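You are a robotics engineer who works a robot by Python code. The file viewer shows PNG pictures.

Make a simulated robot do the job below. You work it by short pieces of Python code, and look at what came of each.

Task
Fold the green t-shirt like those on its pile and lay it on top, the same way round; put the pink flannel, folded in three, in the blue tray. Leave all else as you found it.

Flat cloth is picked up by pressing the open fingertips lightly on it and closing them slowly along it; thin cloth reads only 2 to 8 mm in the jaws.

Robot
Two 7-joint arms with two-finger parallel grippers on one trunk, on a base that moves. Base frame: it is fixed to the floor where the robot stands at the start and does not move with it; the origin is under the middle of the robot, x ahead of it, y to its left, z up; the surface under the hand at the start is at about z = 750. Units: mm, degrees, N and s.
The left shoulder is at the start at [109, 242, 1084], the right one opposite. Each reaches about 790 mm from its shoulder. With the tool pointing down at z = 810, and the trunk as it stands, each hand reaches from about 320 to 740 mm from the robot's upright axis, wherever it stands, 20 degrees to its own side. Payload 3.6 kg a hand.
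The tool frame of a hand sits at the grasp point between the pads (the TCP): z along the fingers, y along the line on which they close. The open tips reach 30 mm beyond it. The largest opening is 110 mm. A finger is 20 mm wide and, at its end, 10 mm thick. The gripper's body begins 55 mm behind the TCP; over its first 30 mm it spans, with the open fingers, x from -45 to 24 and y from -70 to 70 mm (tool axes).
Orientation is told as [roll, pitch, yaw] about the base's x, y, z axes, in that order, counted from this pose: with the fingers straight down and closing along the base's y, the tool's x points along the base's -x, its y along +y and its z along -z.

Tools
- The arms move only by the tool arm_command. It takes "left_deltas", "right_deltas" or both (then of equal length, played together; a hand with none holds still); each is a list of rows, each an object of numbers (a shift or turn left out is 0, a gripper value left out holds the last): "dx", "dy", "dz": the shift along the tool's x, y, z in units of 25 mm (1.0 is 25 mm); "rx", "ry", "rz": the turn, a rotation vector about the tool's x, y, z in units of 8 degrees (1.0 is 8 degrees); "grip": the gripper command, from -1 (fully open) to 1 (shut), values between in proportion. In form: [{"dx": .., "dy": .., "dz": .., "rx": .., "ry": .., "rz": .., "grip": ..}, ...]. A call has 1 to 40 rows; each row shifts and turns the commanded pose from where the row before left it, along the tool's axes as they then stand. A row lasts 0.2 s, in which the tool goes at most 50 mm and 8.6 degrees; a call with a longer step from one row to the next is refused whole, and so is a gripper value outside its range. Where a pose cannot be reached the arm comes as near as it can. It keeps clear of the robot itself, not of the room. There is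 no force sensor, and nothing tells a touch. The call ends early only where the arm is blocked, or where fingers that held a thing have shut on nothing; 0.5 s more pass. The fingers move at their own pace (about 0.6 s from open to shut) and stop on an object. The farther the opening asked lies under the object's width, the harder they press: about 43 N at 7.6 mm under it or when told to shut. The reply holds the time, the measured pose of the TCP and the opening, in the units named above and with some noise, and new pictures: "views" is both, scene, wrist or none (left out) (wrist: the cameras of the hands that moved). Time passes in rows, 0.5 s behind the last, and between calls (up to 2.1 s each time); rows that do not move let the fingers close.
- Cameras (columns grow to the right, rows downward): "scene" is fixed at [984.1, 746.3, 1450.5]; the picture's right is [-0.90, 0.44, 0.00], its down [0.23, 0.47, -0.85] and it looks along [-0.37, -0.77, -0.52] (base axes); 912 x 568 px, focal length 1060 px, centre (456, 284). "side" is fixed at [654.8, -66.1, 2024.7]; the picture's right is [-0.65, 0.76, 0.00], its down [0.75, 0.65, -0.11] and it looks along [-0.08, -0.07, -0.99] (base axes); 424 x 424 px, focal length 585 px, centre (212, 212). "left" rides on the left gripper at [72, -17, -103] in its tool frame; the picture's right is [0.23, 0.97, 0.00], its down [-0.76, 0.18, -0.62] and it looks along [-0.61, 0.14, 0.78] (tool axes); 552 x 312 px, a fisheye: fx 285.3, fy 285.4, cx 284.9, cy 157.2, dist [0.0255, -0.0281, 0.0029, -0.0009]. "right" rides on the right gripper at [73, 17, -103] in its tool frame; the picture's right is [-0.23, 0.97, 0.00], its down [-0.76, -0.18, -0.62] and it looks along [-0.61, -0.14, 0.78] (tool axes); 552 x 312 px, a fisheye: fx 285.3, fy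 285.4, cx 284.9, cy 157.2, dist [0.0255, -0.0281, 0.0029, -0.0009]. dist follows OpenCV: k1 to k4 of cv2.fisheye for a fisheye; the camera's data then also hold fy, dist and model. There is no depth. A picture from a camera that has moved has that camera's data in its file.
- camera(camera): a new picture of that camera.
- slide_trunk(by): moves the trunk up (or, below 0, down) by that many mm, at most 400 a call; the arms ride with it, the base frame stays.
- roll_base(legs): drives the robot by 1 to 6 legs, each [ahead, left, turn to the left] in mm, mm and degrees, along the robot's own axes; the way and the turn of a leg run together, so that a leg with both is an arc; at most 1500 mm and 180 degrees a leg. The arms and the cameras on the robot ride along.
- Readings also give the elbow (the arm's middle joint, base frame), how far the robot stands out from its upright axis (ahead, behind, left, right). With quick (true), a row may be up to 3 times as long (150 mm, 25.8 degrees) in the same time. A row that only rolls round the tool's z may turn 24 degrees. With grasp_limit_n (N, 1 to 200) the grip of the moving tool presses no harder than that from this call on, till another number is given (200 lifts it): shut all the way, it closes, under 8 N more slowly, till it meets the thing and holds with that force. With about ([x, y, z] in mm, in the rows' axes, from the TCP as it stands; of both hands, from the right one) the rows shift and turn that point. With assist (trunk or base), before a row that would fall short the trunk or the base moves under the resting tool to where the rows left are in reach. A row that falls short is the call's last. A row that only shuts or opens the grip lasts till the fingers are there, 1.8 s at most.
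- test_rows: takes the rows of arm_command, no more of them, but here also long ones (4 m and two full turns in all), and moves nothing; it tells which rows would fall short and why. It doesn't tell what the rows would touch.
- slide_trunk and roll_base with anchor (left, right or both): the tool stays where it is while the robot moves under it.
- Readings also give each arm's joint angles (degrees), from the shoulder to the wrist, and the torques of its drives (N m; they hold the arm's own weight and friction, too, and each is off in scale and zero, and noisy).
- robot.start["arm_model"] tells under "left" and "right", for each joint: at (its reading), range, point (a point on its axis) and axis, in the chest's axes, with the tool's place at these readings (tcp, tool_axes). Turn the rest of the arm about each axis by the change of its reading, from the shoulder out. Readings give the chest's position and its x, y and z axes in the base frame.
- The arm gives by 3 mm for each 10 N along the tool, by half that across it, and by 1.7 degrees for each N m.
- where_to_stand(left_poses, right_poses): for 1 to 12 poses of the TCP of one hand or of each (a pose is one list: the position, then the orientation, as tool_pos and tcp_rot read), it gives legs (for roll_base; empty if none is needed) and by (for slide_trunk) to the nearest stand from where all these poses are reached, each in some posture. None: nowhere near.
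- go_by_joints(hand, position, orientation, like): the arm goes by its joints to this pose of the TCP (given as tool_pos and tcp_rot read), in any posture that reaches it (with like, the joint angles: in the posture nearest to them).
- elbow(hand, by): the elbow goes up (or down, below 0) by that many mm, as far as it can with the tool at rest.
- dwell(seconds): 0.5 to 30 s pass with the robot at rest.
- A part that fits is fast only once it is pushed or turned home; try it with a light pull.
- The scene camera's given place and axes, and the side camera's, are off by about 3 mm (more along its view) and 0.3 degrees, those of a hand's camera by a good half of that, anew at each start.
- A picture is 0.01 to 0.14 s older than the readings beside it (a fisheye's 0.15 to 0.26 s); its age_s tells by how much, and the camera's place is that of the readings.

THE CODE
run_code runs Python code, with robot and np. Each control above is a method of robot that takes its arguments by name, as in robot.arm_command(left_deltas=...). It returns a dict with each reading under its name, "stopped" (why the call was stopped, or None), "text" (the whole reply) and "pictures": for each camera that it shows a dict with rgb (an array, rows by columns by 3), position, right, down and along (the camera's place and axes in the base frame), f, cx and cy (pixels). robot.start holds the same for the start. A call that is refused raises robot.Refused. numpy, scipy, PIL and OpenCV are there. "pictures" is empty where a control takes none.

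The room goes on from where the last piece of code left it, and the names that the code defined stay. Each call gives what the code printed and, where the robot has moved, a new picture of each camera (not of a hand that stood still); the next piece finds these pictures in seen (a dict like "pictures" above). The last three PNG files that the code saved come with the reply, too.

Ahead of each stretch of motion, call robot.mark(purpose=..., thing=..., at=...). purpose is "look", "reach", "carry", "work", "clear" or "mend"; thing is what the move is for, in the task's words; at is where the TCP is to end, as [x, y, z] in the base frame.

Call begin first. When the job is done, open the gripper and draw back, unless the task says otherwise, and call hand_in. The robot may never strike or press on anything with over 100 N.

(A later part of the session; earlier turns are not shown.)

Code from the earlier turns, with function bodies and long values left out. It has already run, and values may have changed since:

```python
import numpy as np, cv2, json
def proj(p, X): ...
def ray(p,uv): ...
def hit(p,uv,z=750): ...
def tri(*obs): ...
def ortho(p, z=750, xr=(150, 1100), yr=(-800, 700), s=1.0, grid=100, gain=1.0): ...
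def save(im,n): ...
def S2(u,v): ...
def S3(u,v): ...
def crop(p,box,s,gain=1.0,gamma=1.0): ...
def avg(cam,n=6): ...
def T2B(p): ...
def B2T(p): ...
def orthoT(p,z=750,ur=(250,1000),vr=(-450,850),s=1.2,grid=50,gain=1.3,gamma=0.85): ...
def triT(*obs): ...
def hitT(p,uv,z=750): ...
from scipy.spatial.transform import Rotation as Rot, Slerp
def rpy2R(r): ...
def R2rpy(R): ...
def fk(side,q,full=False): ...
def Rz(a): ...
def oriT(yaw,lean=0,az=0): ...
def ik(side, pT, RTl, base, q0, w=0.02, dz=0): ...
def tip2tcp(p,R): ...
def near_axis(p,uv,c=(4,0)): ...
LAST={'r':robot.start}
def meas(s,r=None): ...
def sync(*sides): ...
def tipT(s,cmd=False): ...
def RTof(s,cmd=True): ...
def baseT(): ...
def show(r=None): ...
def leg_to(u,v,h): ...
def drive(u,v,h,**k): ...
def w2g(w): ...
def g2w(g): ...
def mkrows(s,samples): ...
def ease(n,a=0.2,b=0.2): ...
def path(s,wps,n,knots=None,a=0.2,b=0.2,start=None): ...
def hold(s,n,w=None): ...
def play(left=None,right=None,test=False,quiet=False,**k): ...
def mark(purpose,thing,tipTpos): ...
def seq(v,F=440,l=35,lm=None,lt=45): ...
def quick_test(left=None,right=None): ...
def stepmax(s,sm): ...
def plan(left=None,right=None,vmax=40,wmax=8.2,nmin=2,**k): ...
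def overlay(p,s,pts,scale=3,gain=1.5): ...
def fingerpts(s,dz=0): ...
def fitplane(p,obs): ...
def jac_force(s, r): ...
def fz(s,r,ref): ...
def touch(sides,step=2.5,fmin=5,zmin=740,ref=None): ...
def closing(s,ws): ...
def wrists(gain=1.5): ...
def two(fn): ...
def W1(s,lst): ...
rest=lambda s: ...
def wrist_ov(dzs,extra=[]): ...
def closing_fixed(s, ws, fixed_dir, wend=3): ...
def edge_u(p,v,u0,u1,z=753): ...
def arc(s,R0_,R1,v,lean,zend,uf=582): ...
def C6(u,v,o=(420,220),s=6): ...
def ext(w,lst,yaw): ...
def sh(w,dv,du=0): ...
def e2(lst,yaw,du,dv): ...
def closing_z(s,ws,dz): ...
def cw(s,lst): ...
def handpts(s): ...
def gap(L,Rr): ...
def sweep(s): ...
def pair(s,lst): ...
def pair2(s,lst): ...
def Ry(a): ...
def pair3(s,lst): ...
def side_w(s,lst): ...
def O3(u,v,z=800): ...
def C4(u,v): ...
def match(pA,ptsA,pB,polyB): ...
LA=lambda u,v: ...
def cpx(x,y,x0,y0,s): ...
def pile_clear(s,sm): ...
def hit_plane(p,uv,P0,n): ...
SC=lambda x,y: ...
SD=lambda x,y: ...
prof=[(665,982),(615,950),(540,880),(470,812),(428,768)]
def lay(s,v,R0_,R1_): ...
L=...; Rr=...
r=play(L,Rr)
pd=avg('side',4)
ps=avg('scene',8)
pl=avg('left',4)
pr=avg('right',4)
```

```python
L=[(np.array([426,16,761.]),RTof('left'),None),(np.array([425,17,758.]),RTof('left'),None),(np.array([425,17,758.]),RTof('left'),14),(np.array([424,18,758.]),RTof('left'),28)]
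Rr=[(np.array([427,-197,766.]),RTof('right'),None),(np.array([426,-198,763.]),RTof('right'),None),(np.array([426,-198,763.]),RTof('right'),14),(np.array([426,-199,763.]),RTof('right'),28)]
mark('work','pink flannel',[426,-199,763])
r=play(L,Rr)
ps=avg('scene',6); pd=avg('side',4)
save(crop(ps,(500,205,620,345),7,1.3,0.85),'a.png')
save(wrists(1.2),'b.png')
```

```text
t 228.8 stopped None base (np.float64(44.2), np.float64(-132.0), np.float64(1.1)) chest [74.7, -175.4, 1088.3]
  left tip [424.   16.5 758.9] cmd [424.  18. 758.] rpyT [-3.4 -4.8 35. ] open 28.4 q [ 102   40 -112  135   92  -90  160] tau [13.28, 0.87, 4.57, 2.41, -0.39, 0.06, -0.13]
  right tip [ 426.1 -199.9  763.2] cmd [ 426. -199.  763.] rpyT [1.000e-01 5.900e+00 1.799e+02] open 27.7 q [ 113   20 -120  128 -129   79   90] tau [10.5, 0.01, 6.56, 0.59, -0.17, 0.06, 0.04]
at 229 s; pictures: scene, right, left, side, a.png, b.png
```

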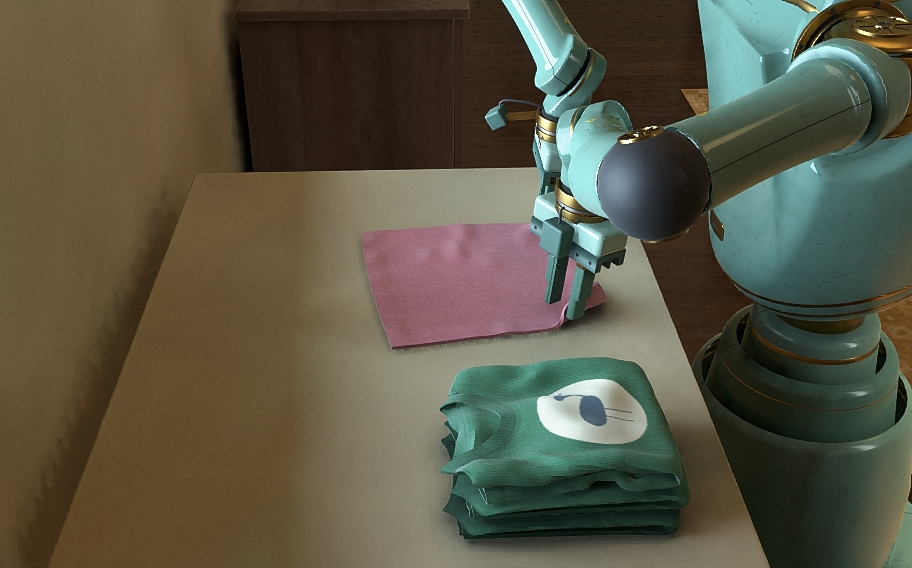

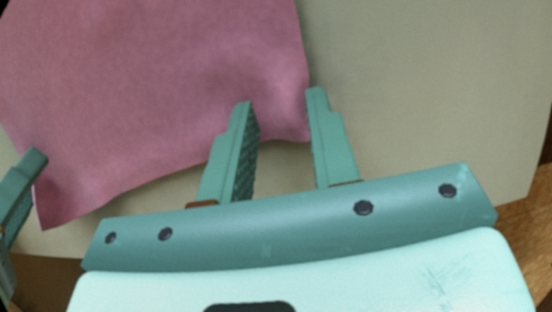

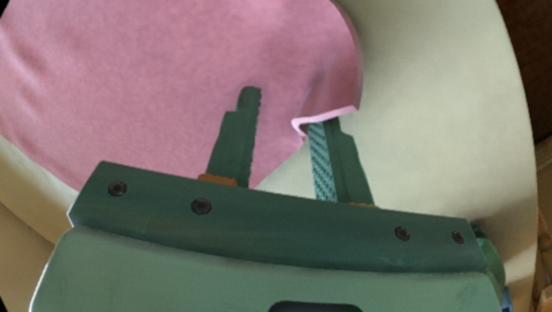

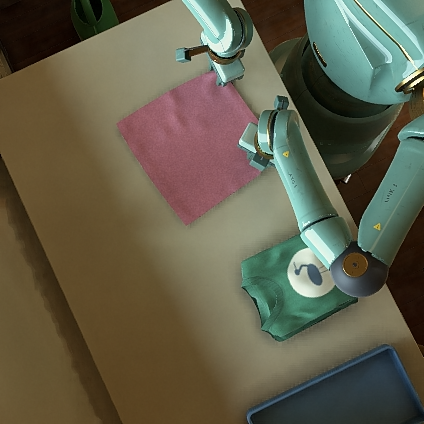

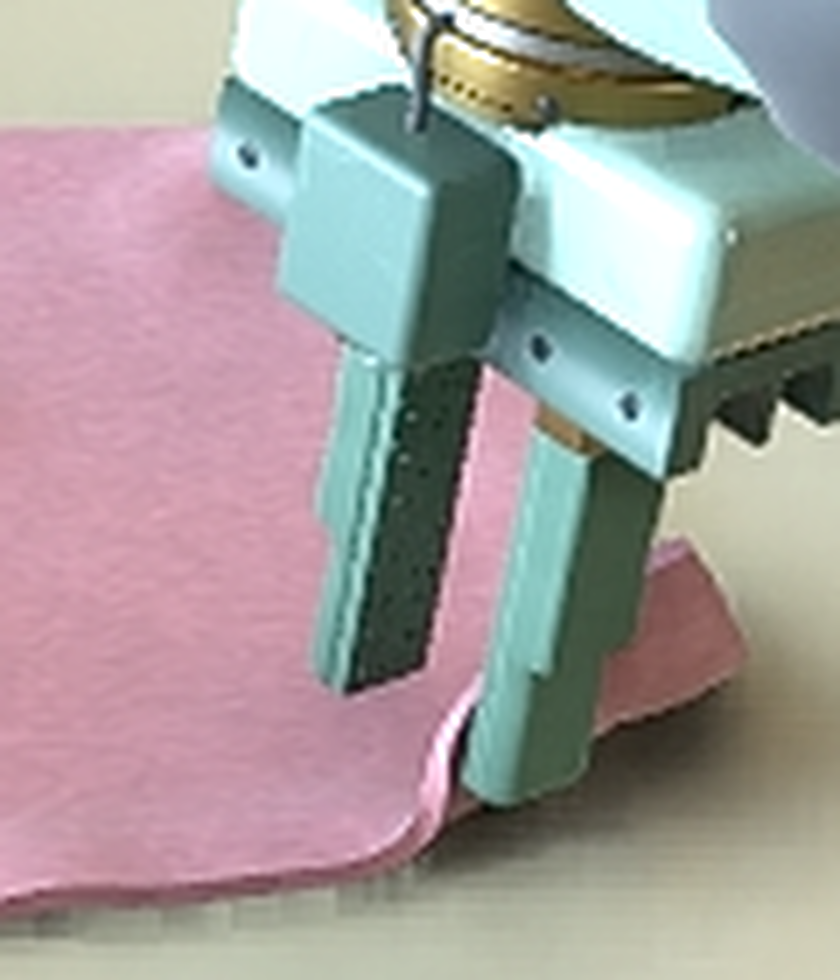

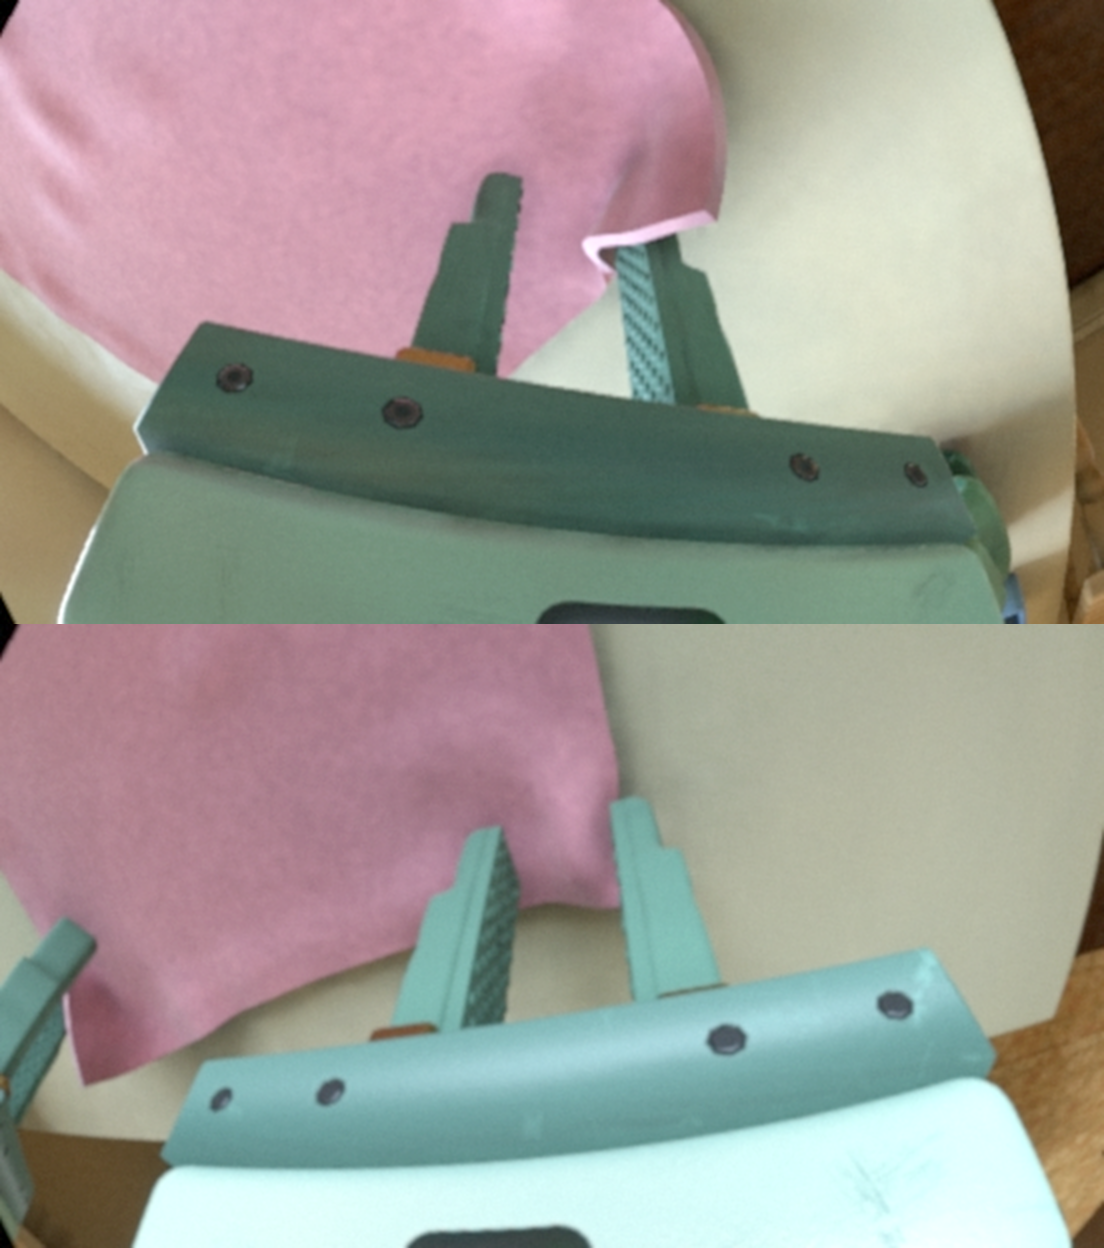

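```python
pr=seen['right']; pl=seen['left']
for q in [(310,142),(275,139),(210,161),(150,178),(110,200),(42,231),(308,80),(296,2)]:
    print(q,hitT(pr,q,758))
for q in [(333,2),(355,40),(362,75),(300,147),(252,187)]:
    print('L',q,hitT(pl,q,752))
print(triT((pr,(42,231)),(pl,(358,108))), triT((ps,cpx(748,650,500,205,7)),(pl,(358,108))))
Rn=oriT(-82)
Lw=[(np.array([418,38,785.]),oriT(20,4,0),32),(np.array([395,30,812.]),oriT(-35,2,0),36),(np.array([376,10,795.]),Rn,38)]
Rw=[(np.array([426,-203,788.]),oriT(-168,4,0),32),(np.array([423,-205,808.]),oriT(-122,2,0),36),(np.array([420,-203,798.]),Rn,38)]
L,Rr=plan(Lw,Rw,vmax=25,wmax=8.5,knots=[0,0.14,0.6,1],a=0.05,b=0.1)
print(len(L),quick_test(L+[(np.array([376,10,z]),Rn,None) for z in (775,755,745)],Rr+[(np.array([420,-203,z]),Rn,None) for z in (778,758,749)])[:600]); print(gap(L,Rr))
```

```text
(310, 142) [ 402.  -208.8  758. ]
(275, 139) [ 408.4 -189.3  758. ]
(210, 161) [ 402.2 -145.3  758. ]
(150, 178) [398.2 -96.  758. ]
(110, 200) [385.2 -46.  758. ]
(42, 231) [357.3  98.5 758. ]
(308, 80) [ 439.2 -215.   758. ]
(296, 2) [ 480.4 -217.6  758. ]
L (333, 2) [370.3 -11.3 752. ]
L (355, 40) [373.5  10.2 752. ]
L (362, 75) [381.7  28.2 752. ]
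L (300, 147) [438.7  45.6 752. ]
L (252, 187) [490.4  53.1 752. ]
(array([386.6,  21.2, 792. ]), array([2.3, 2.3])) (array([384.4,  25.5, 782.9]), array([2.7, 2.7]))
15 every row is in reach
[87, 95, 96, 98, 99, 98, 96, 95, 97, 102, 100, 94, 88, 81, 77]
at 229 s; pictures: scene, side
```

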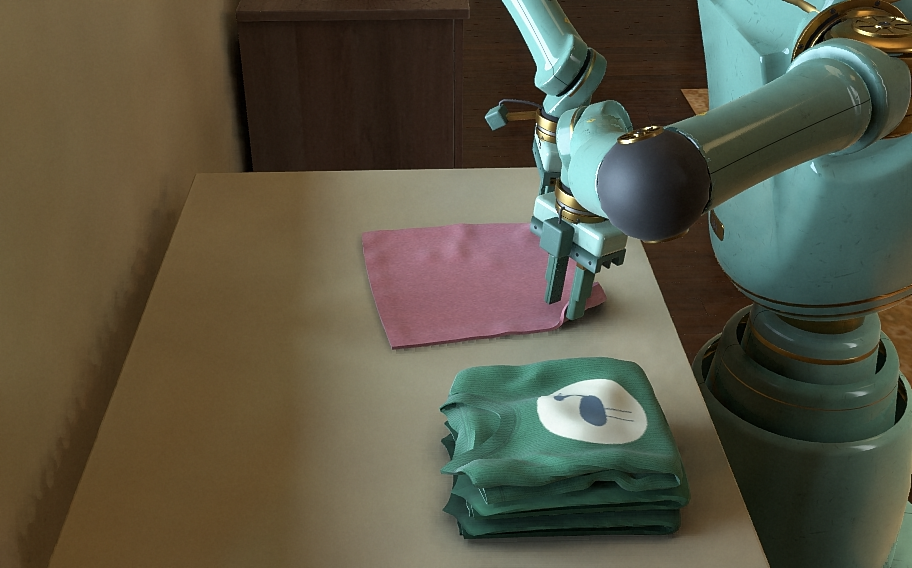

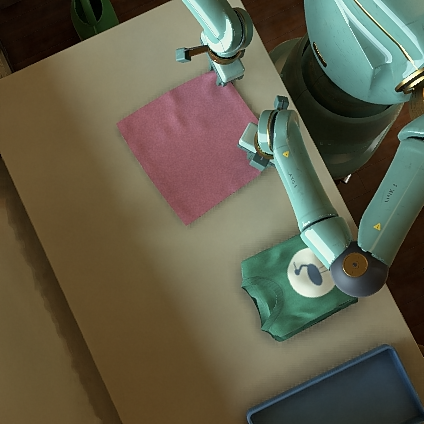

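```python
Lw=[(np.array([420,38,787.]),oriT(20,4,0),32),(np.array([398,32,815.]),oriT(-35,2,0),34),(np.array([378,12,803.]),Rn,34)]
Rw=[(np.array([426,-202,788.]),oriT(-168,4,0),32),(np.array([423,-198,804.]),oriT(-122,2,0),34),(np.array([419,-190,798.]),Rn,34)]
L,Rr=plan(Lw,Rw,vmax=25,wmax=8.5,knots=[0,0.14,0.6,1],a=0.05,b=0.1)
mark('reach','pink flannel',[419,-190,752])
r=play(L,Rr)
ps=avg('scene',6); pd=avg('side',4)
save(crop(ps,(340,170,680,380),3,1.2,0.9),'a.png')
save(wrist_ov({'left':-(tipT('left')[2]-752),'right':-(tipT('right')[2]-756)}),'b.png')
save(orthoT(pd,754,(330,750),(-330,150),2.2,gain=1.1),'c.png')
```

```text
t 232.4 stopped None base (np.float64(44.2), np.float64(-132.0), np.float64(1.1)) chest [74.7, -175.4, 1088.4]
  left tip [378.2  10.7 803.4] cmd [378.  12. 803.] rpyT [  0.1   0.  -82. ] open 33.7 q [ 102   40 -103  142  108  -99   50] tau [13.35, 0.23, 4.51, 2.42, -0.05, 0.12, -0.08]
  right tip [ 418.5 -190.8  798.3] cmd [ 419. -190.  798.] rpyT [  0.1   0.2 -81.8] open 33.7 q [ 126   16 -124  127 -107   65  -10] tau [10.2, 0.8, 6.37, -0.25, -0.12, 0.03, 0.09]
at 232 s; pictures: scene, right, left, side, a.png, b.png, c.png
```

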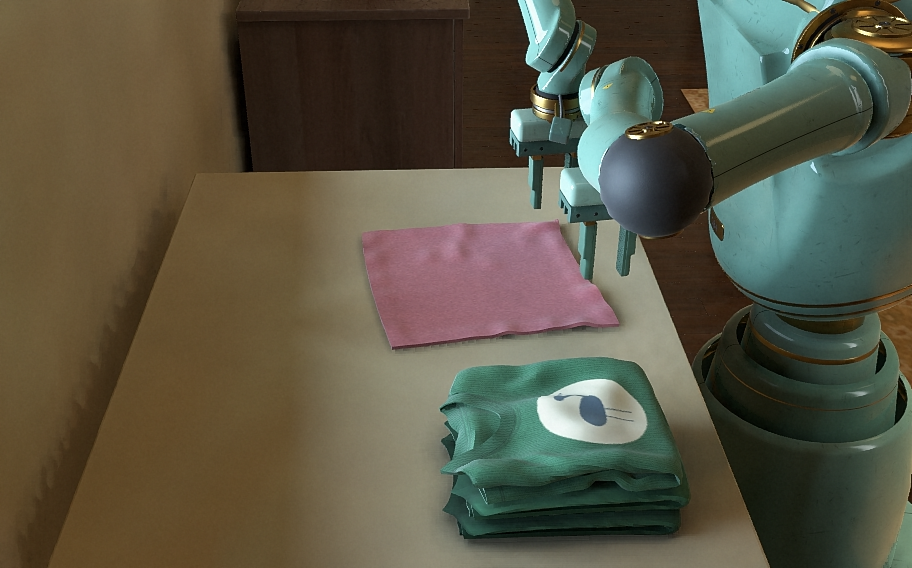

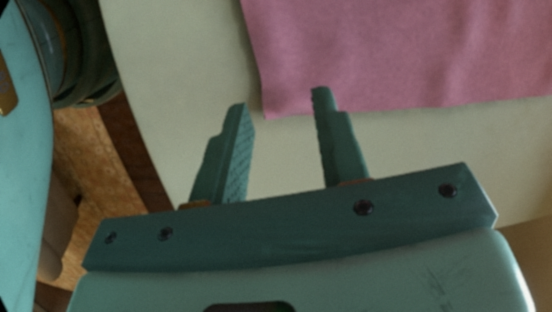

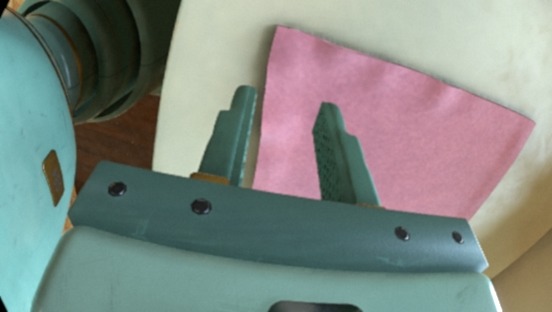

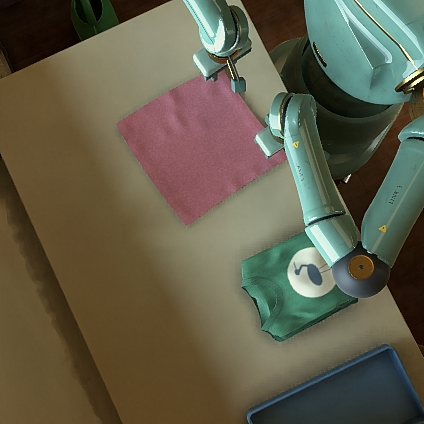

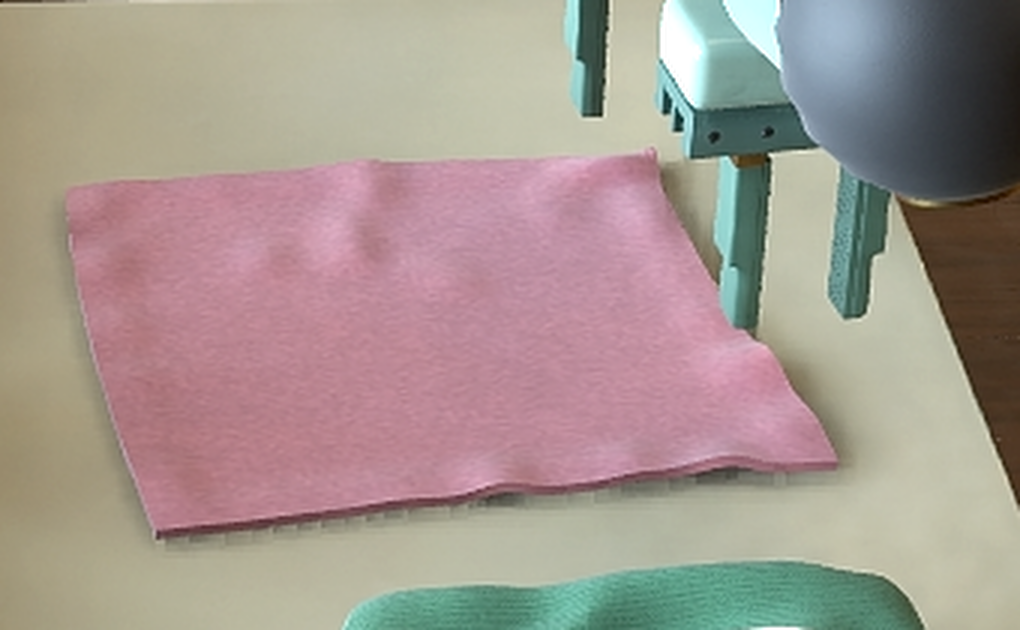

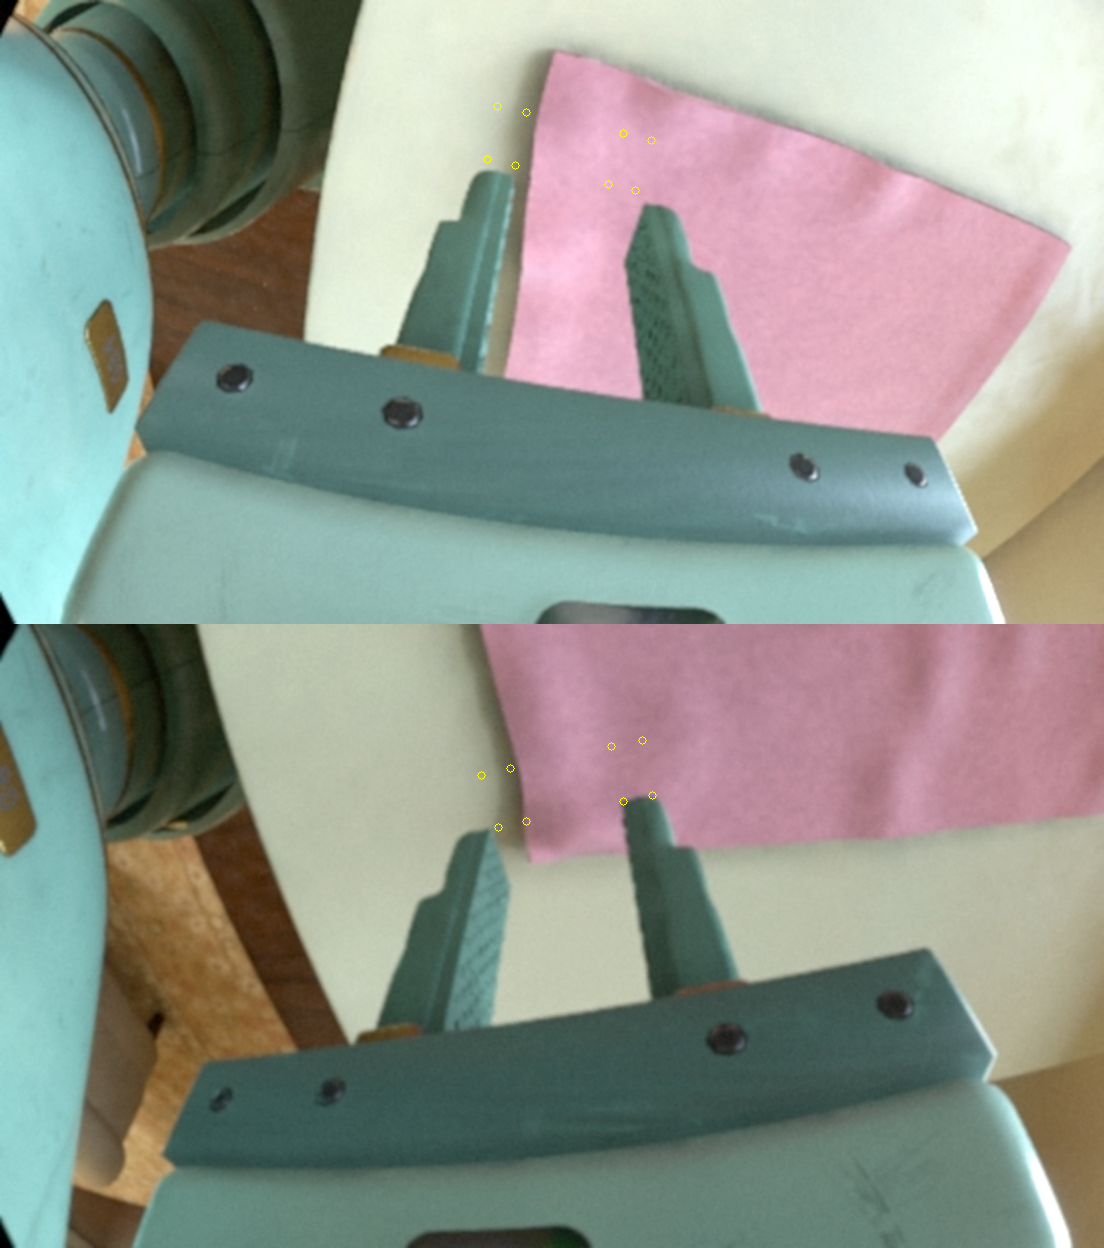

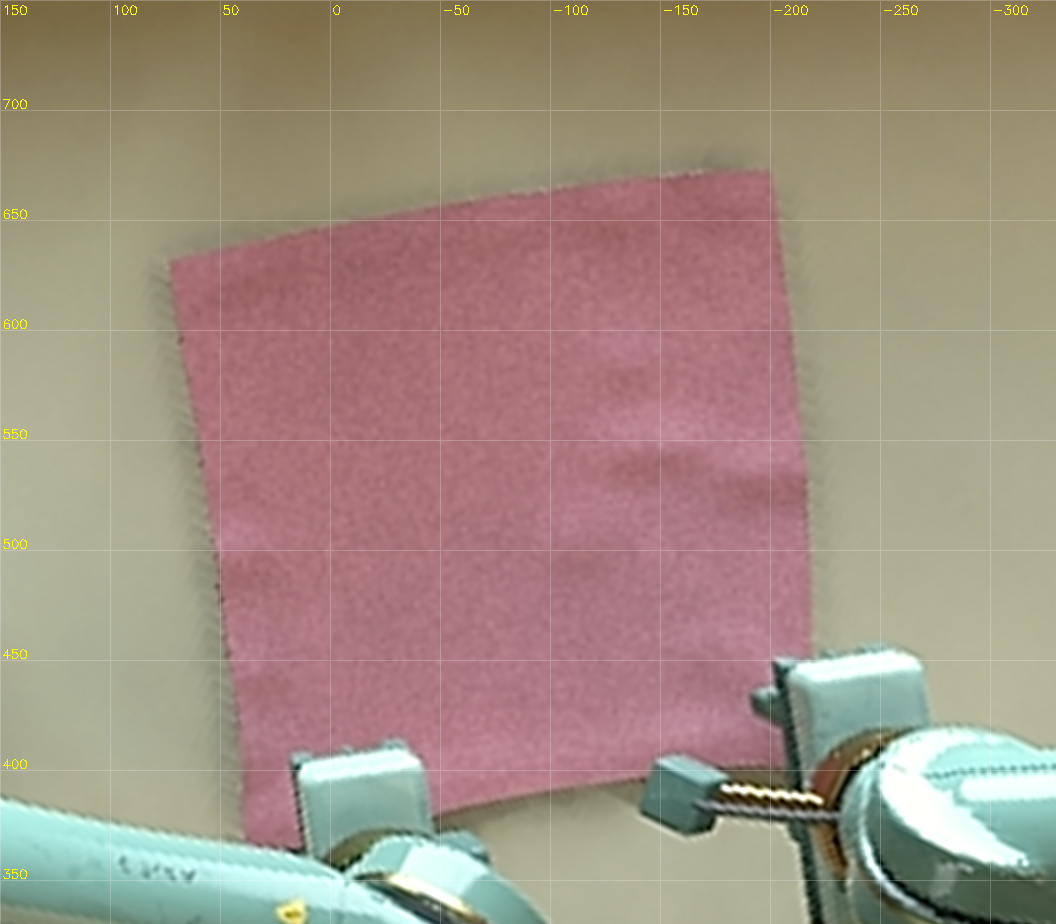

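```python
SC=lambda x,y: cpx(x,y,340,170,3)
for n,q in dict(FL=(157,531),FR=(68,188),NL=(836,463),NR=(655,150)).items(): print(n,hitT(ps,SC(*q),754))
pl=seen['left']; pr=seen['right']
print('NL wrist',hitT(pl,(277.5,25.5),751.5),hitT(pl,(266,70),751.5),'NR wrist',hitT(pr,(266,119),757),hitT(pr,(258,70),757))
ref=LAST['r']
L,Rr=plan([(np.array([377,17,775.]),Rn,None),(np.array([377,18,745.]),Rn,None)],[(np.array([416.5,-191,775.]),Rn,None),(np.array([416,-191,749.5]),Rn,None)],vmax=16,a=0.1,b=0.55)
mark('reach','pink flannel',[416,-191,750])
r=play(L,Rr)
print([round(fz(s,r,ref),1) for s in ('left','right')])
save(wrist_ov({'left':0,'right':0}),'b.png')
```

```text
FL [635.3  74.2 754. ]
FR [ 676.4 -200.   754. ]
NL [367.9  40.4 754. ]
NR [ 405.1 -223.4  754. ]
NL wrist [362.   41.1 751.5] [365.6   8.9 751.5] NR wrist [ 403.6 -219.3  757. ] [ 402.8 -181.8  757. ]
t 234.0 stopped None base (np.float64(44.1), np.float64(-131.9), np.float64(1.1)) chest [73.4, -175.0, 1088.7]
  left tip [376.8  17.  750.1] cmd [377.  18. 745.] rpyT [  0.6  -0.1 -81.9] open 33.3 q [  93   42 -106  139   95  -98   47] tau [10.22, 0.05, 1.17, 1.96, -0.33, 0.16, -0.03]
  right tip [ 415.8 -191.6  754.5] cmd [ 416.  -191.   749.5] rpyT [  0.8   0.2 -81.9] open 33.7 q [ 121   13 -129  125 -114   61   -4] tau [7.4, -0.46, 1.84, 0.52, 0.15, 0.09, 0.06]
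[13.4, 15.0]
at 234 s; pictures: scene, right, left, side, b.png
```

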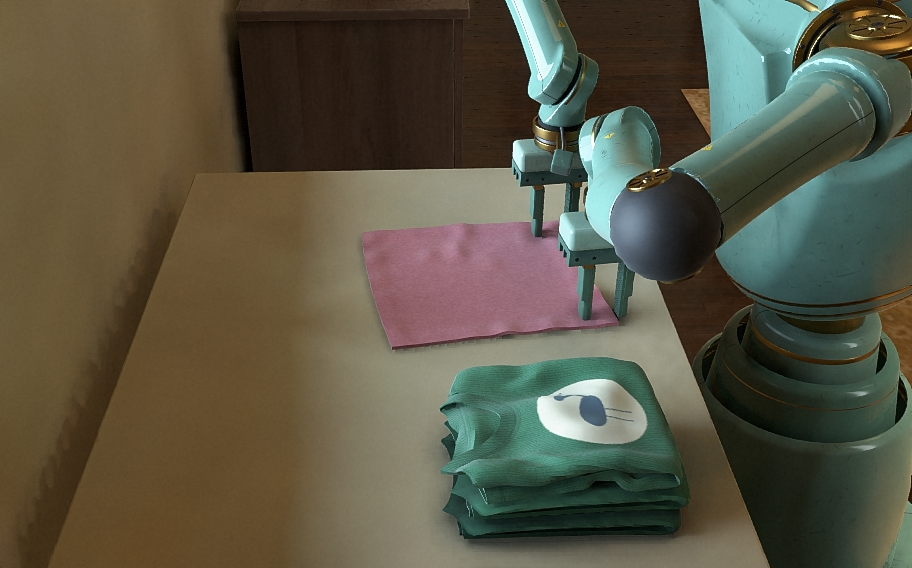

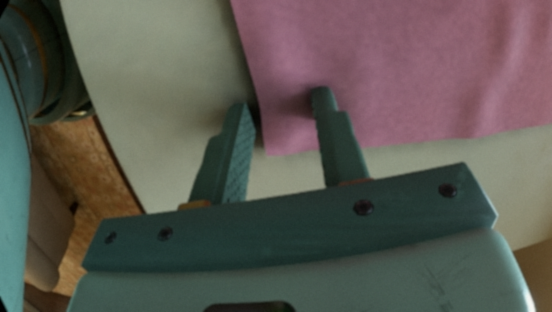

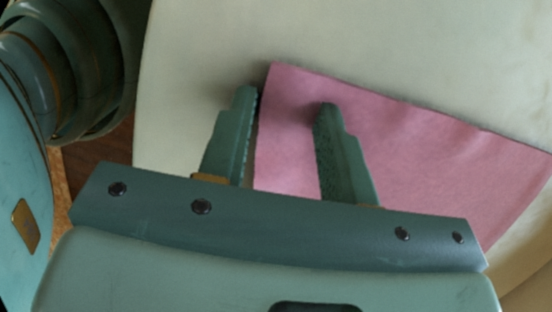

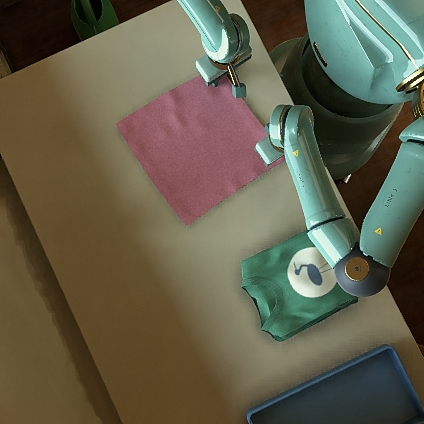

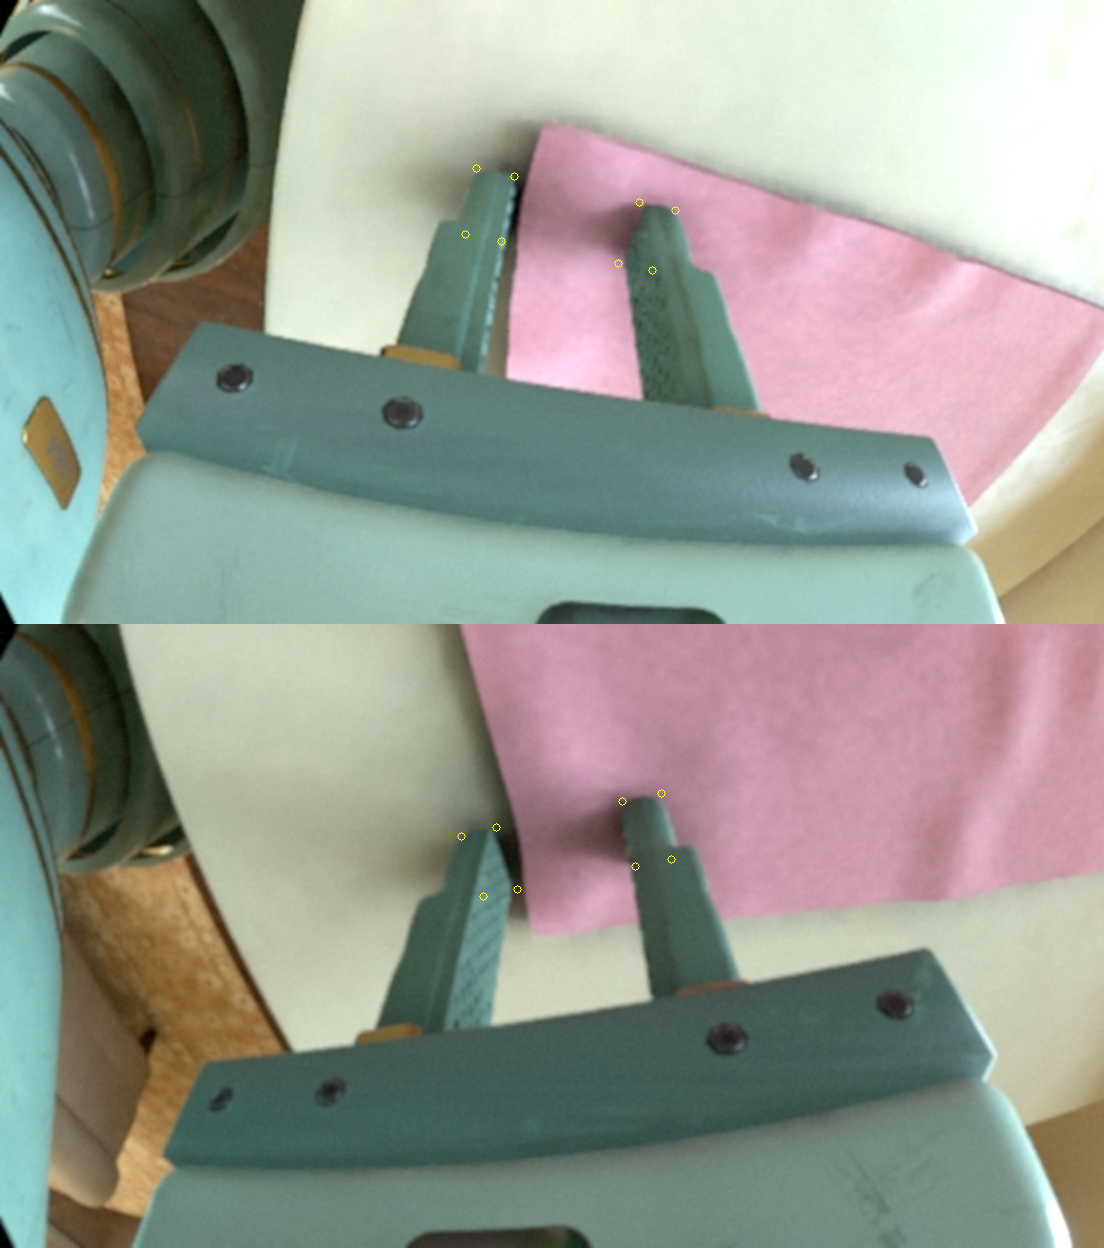

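```python
def closing_up(s,ws,dz): 
    p=tipT(s,True); return [(p+[0,0,dz],RTof(s),w) for w in ws]
ws=[29,24,19,14,9,0,0]
r=play(closing_up('left',ws,1.2),closing_up('right',ws,1.2))
ps=avg('scene',6); pd=avg('side',4)
save(crop(ps,(340,170,680,380),3,1.2,0.9),'a.png')
save(wrists(1.2),'b.png')
save(orthoT(pd,754,(330,750),(-330,150),2.2,gain=1.1),'c.png')
```

```text
t 235.5 stopped None base (np.float64(44.2), np.float64(-132.0), np.float64(1.1)) chest [74.3, -175.3, 1088.5]
  left tip [378.6  17.1 750.2] cmd [377.   18.  746.2] rpyT [  0.8   0.3 -82. ] open 4.3 q [  93   41 -106  139   96  -98   48] tau [9.65, 0.26, 1.39, 3.35, 0.57, 0.55, -0.1]
  right tip [ 417.3 -190.8  754.7] cmd [ 416.  -191.   750.7] rpyT [  0.7   0.2 -82. ] open 4.0 q [ 121   13 -129  125 -114   62   -4] tau [7.08, -0.79, 2.27, 1.26, 0.52, 0.05, 0.05]
at 236 s; pictures: scene, right, left, side, a.png, b.png, c.png
```

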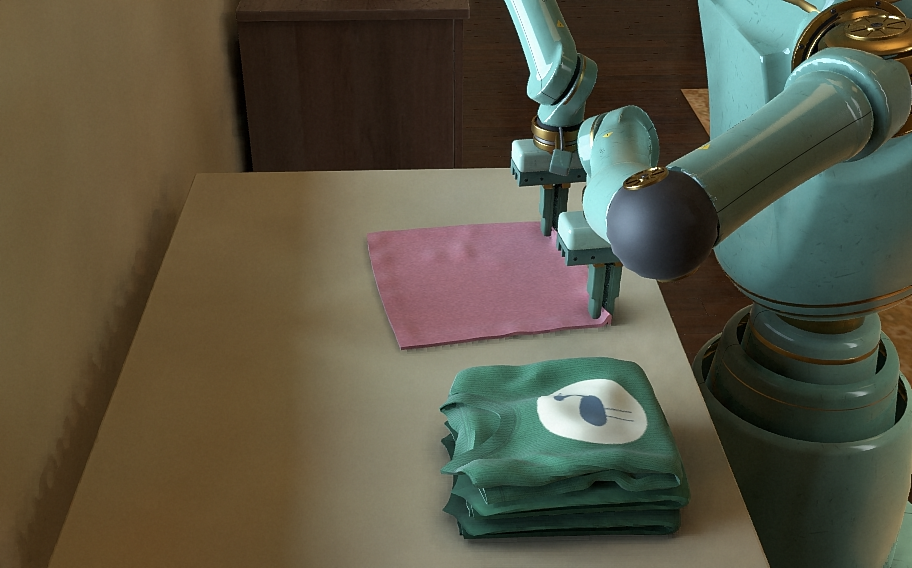

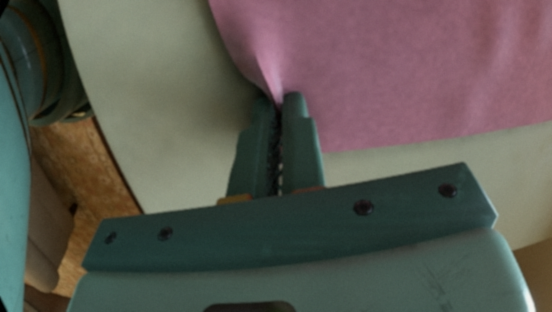

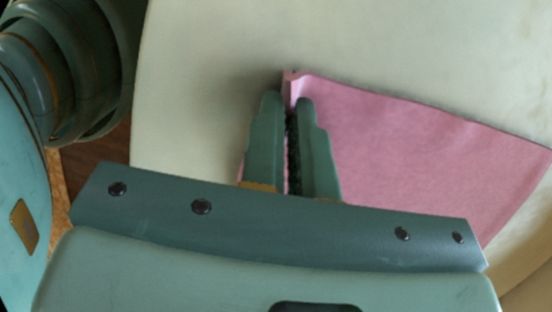

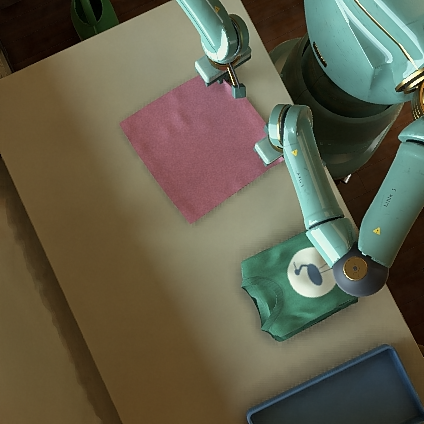

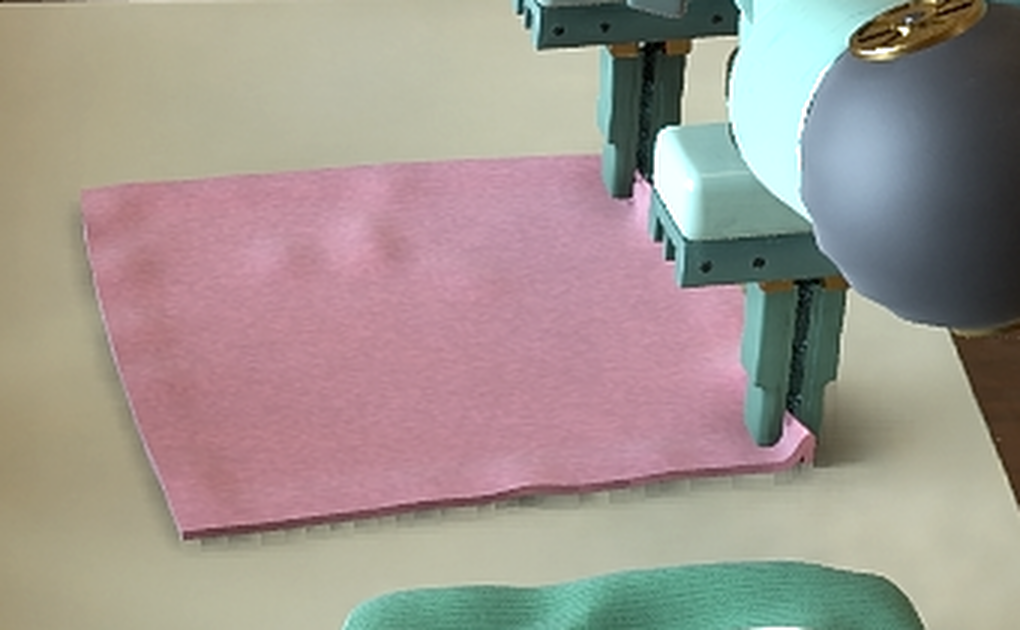

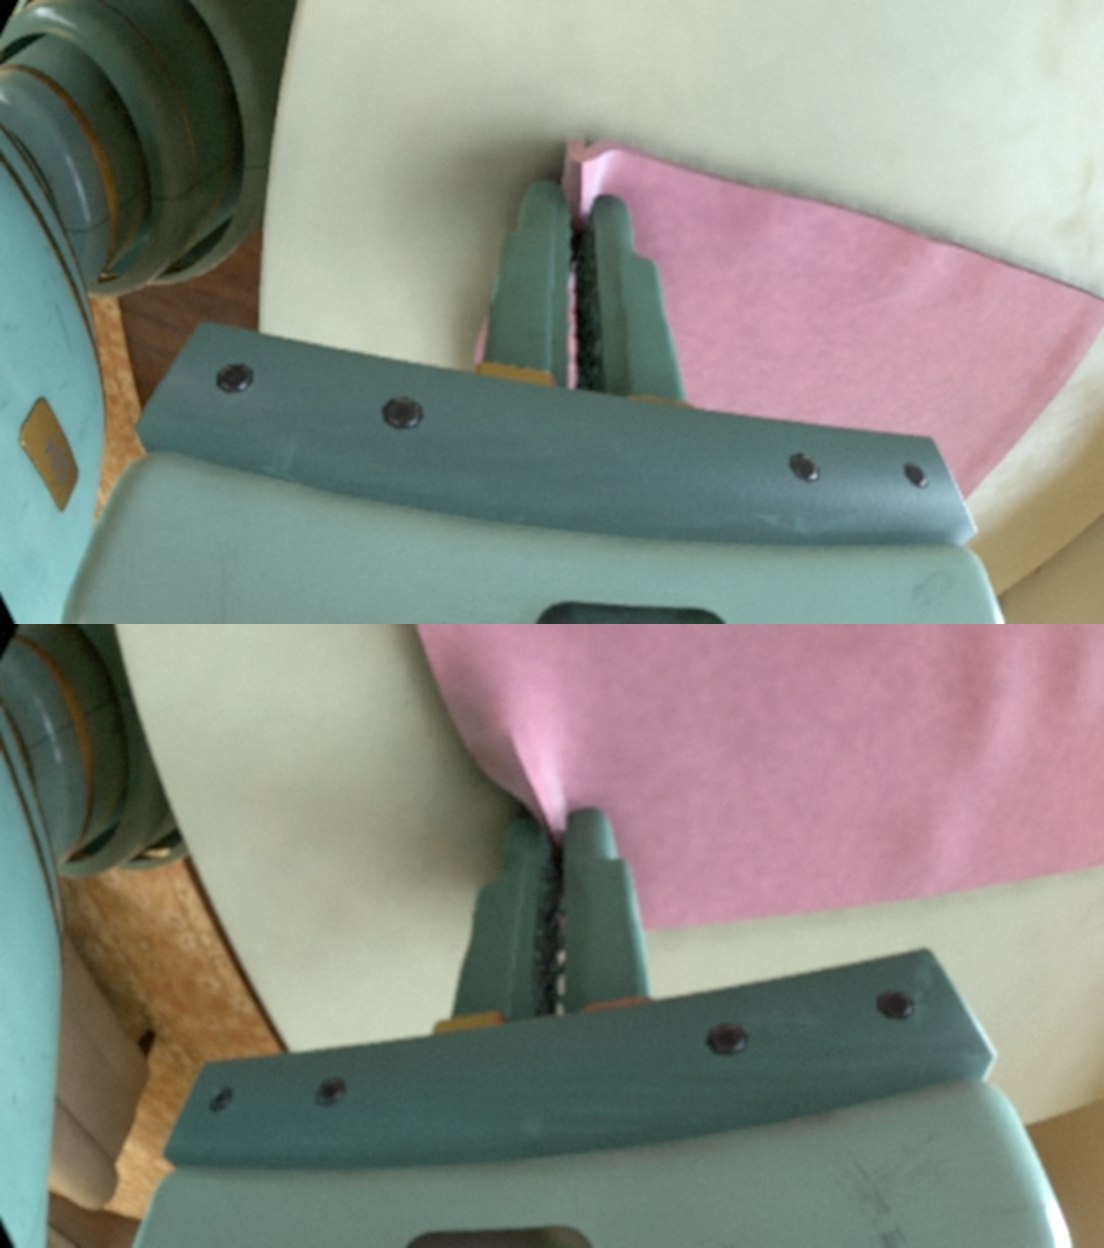

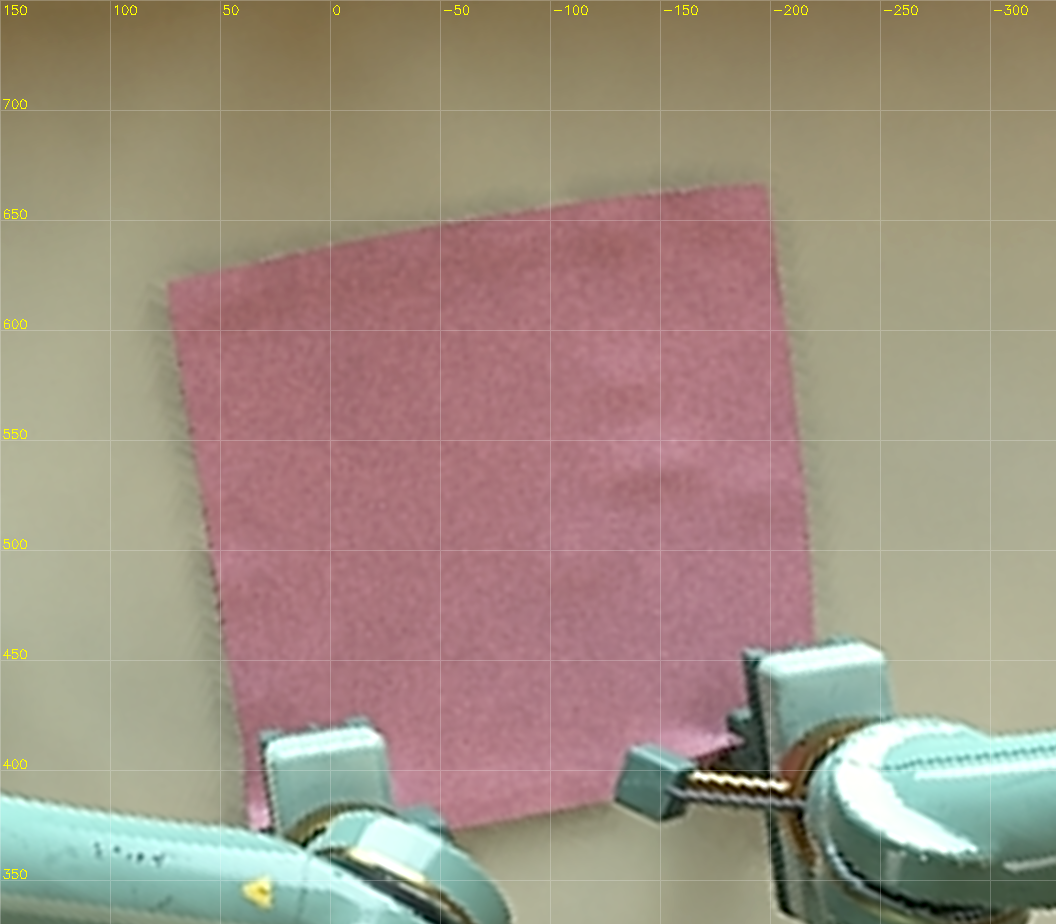

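```python
az=8.3; d=np.array([np.cos(np.radians(az)),np.sin(np.radians(az)),0]); e=np.array([-d[1],d[0],0])
prof=[(8,20,0),(30,48,4),(62,60,14),(96,44,25),(117,17,30)]
def flip(s,z0,spread):
    p=tipT(s,True).copy(); p[2]=z0; out=[]
    for x,h,l in prof: out.append((p+d*x+e*spread*x/117+[0,0,h],oriT(-82,l,az+180),None))
    return out
L,Rr=plan(flip('left',747.5,2),flip('right',752,-2),vmax=18,a=0.15,b=0.25)
print(len(L),quick_test(L,Rr)[:600]); print(gap(L,Rr))
if quick_test(L,Rr).startswith('every') and min(gap(L,Rr))>25:
    mark('work','pink flannel',Rr[-1][0])
    r=play(L,Rr)
    ps=avg('scene',6); pd=avg('side',4)
    save(crop(ps,(340,170,680,380),3,1.2,0.9),'a.png')
    save(wrists(1.2),'b.png')
    save(orthoT(pd,754,(330,750),(-330,150),2.2,gain=1.1),'c.png')
```

```text
14 every row is in reach
[72, 73, 73, 73, 73, 74, 74, 75, 75, 76, 76, 76, 76, 76]
t 238.8 stopped None base (np.float64(44.2), np.float64(-132.0), np.float64(1.1)) chest [74.9, -175.4, 1088.3]
  left tip [492.9  36.1 765. ] cmd [492.5  36.9 764.5] rpyT [-29.7   0.  -82. ] open 4.3 q [  95   34 -100   89  143 -108    5] tau [16.78, 0.9, 5.71, 2.11, 0.24, 0.15, 0.01]
  right tip [ 532.3 -176.7  769.1] cmd [ 532.1 -176.1  769. ] rpyT [-29.6   0.1 -82.1] open 4.0 q [ 110    3 -126   65  -76   98  -79] tau [14.53, -0.38, 5.74, -1.71, 0.29, 0.41, 0.01]
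at 239 s; pictures: scene, right, left, side, a.png, b.png, c.png
```

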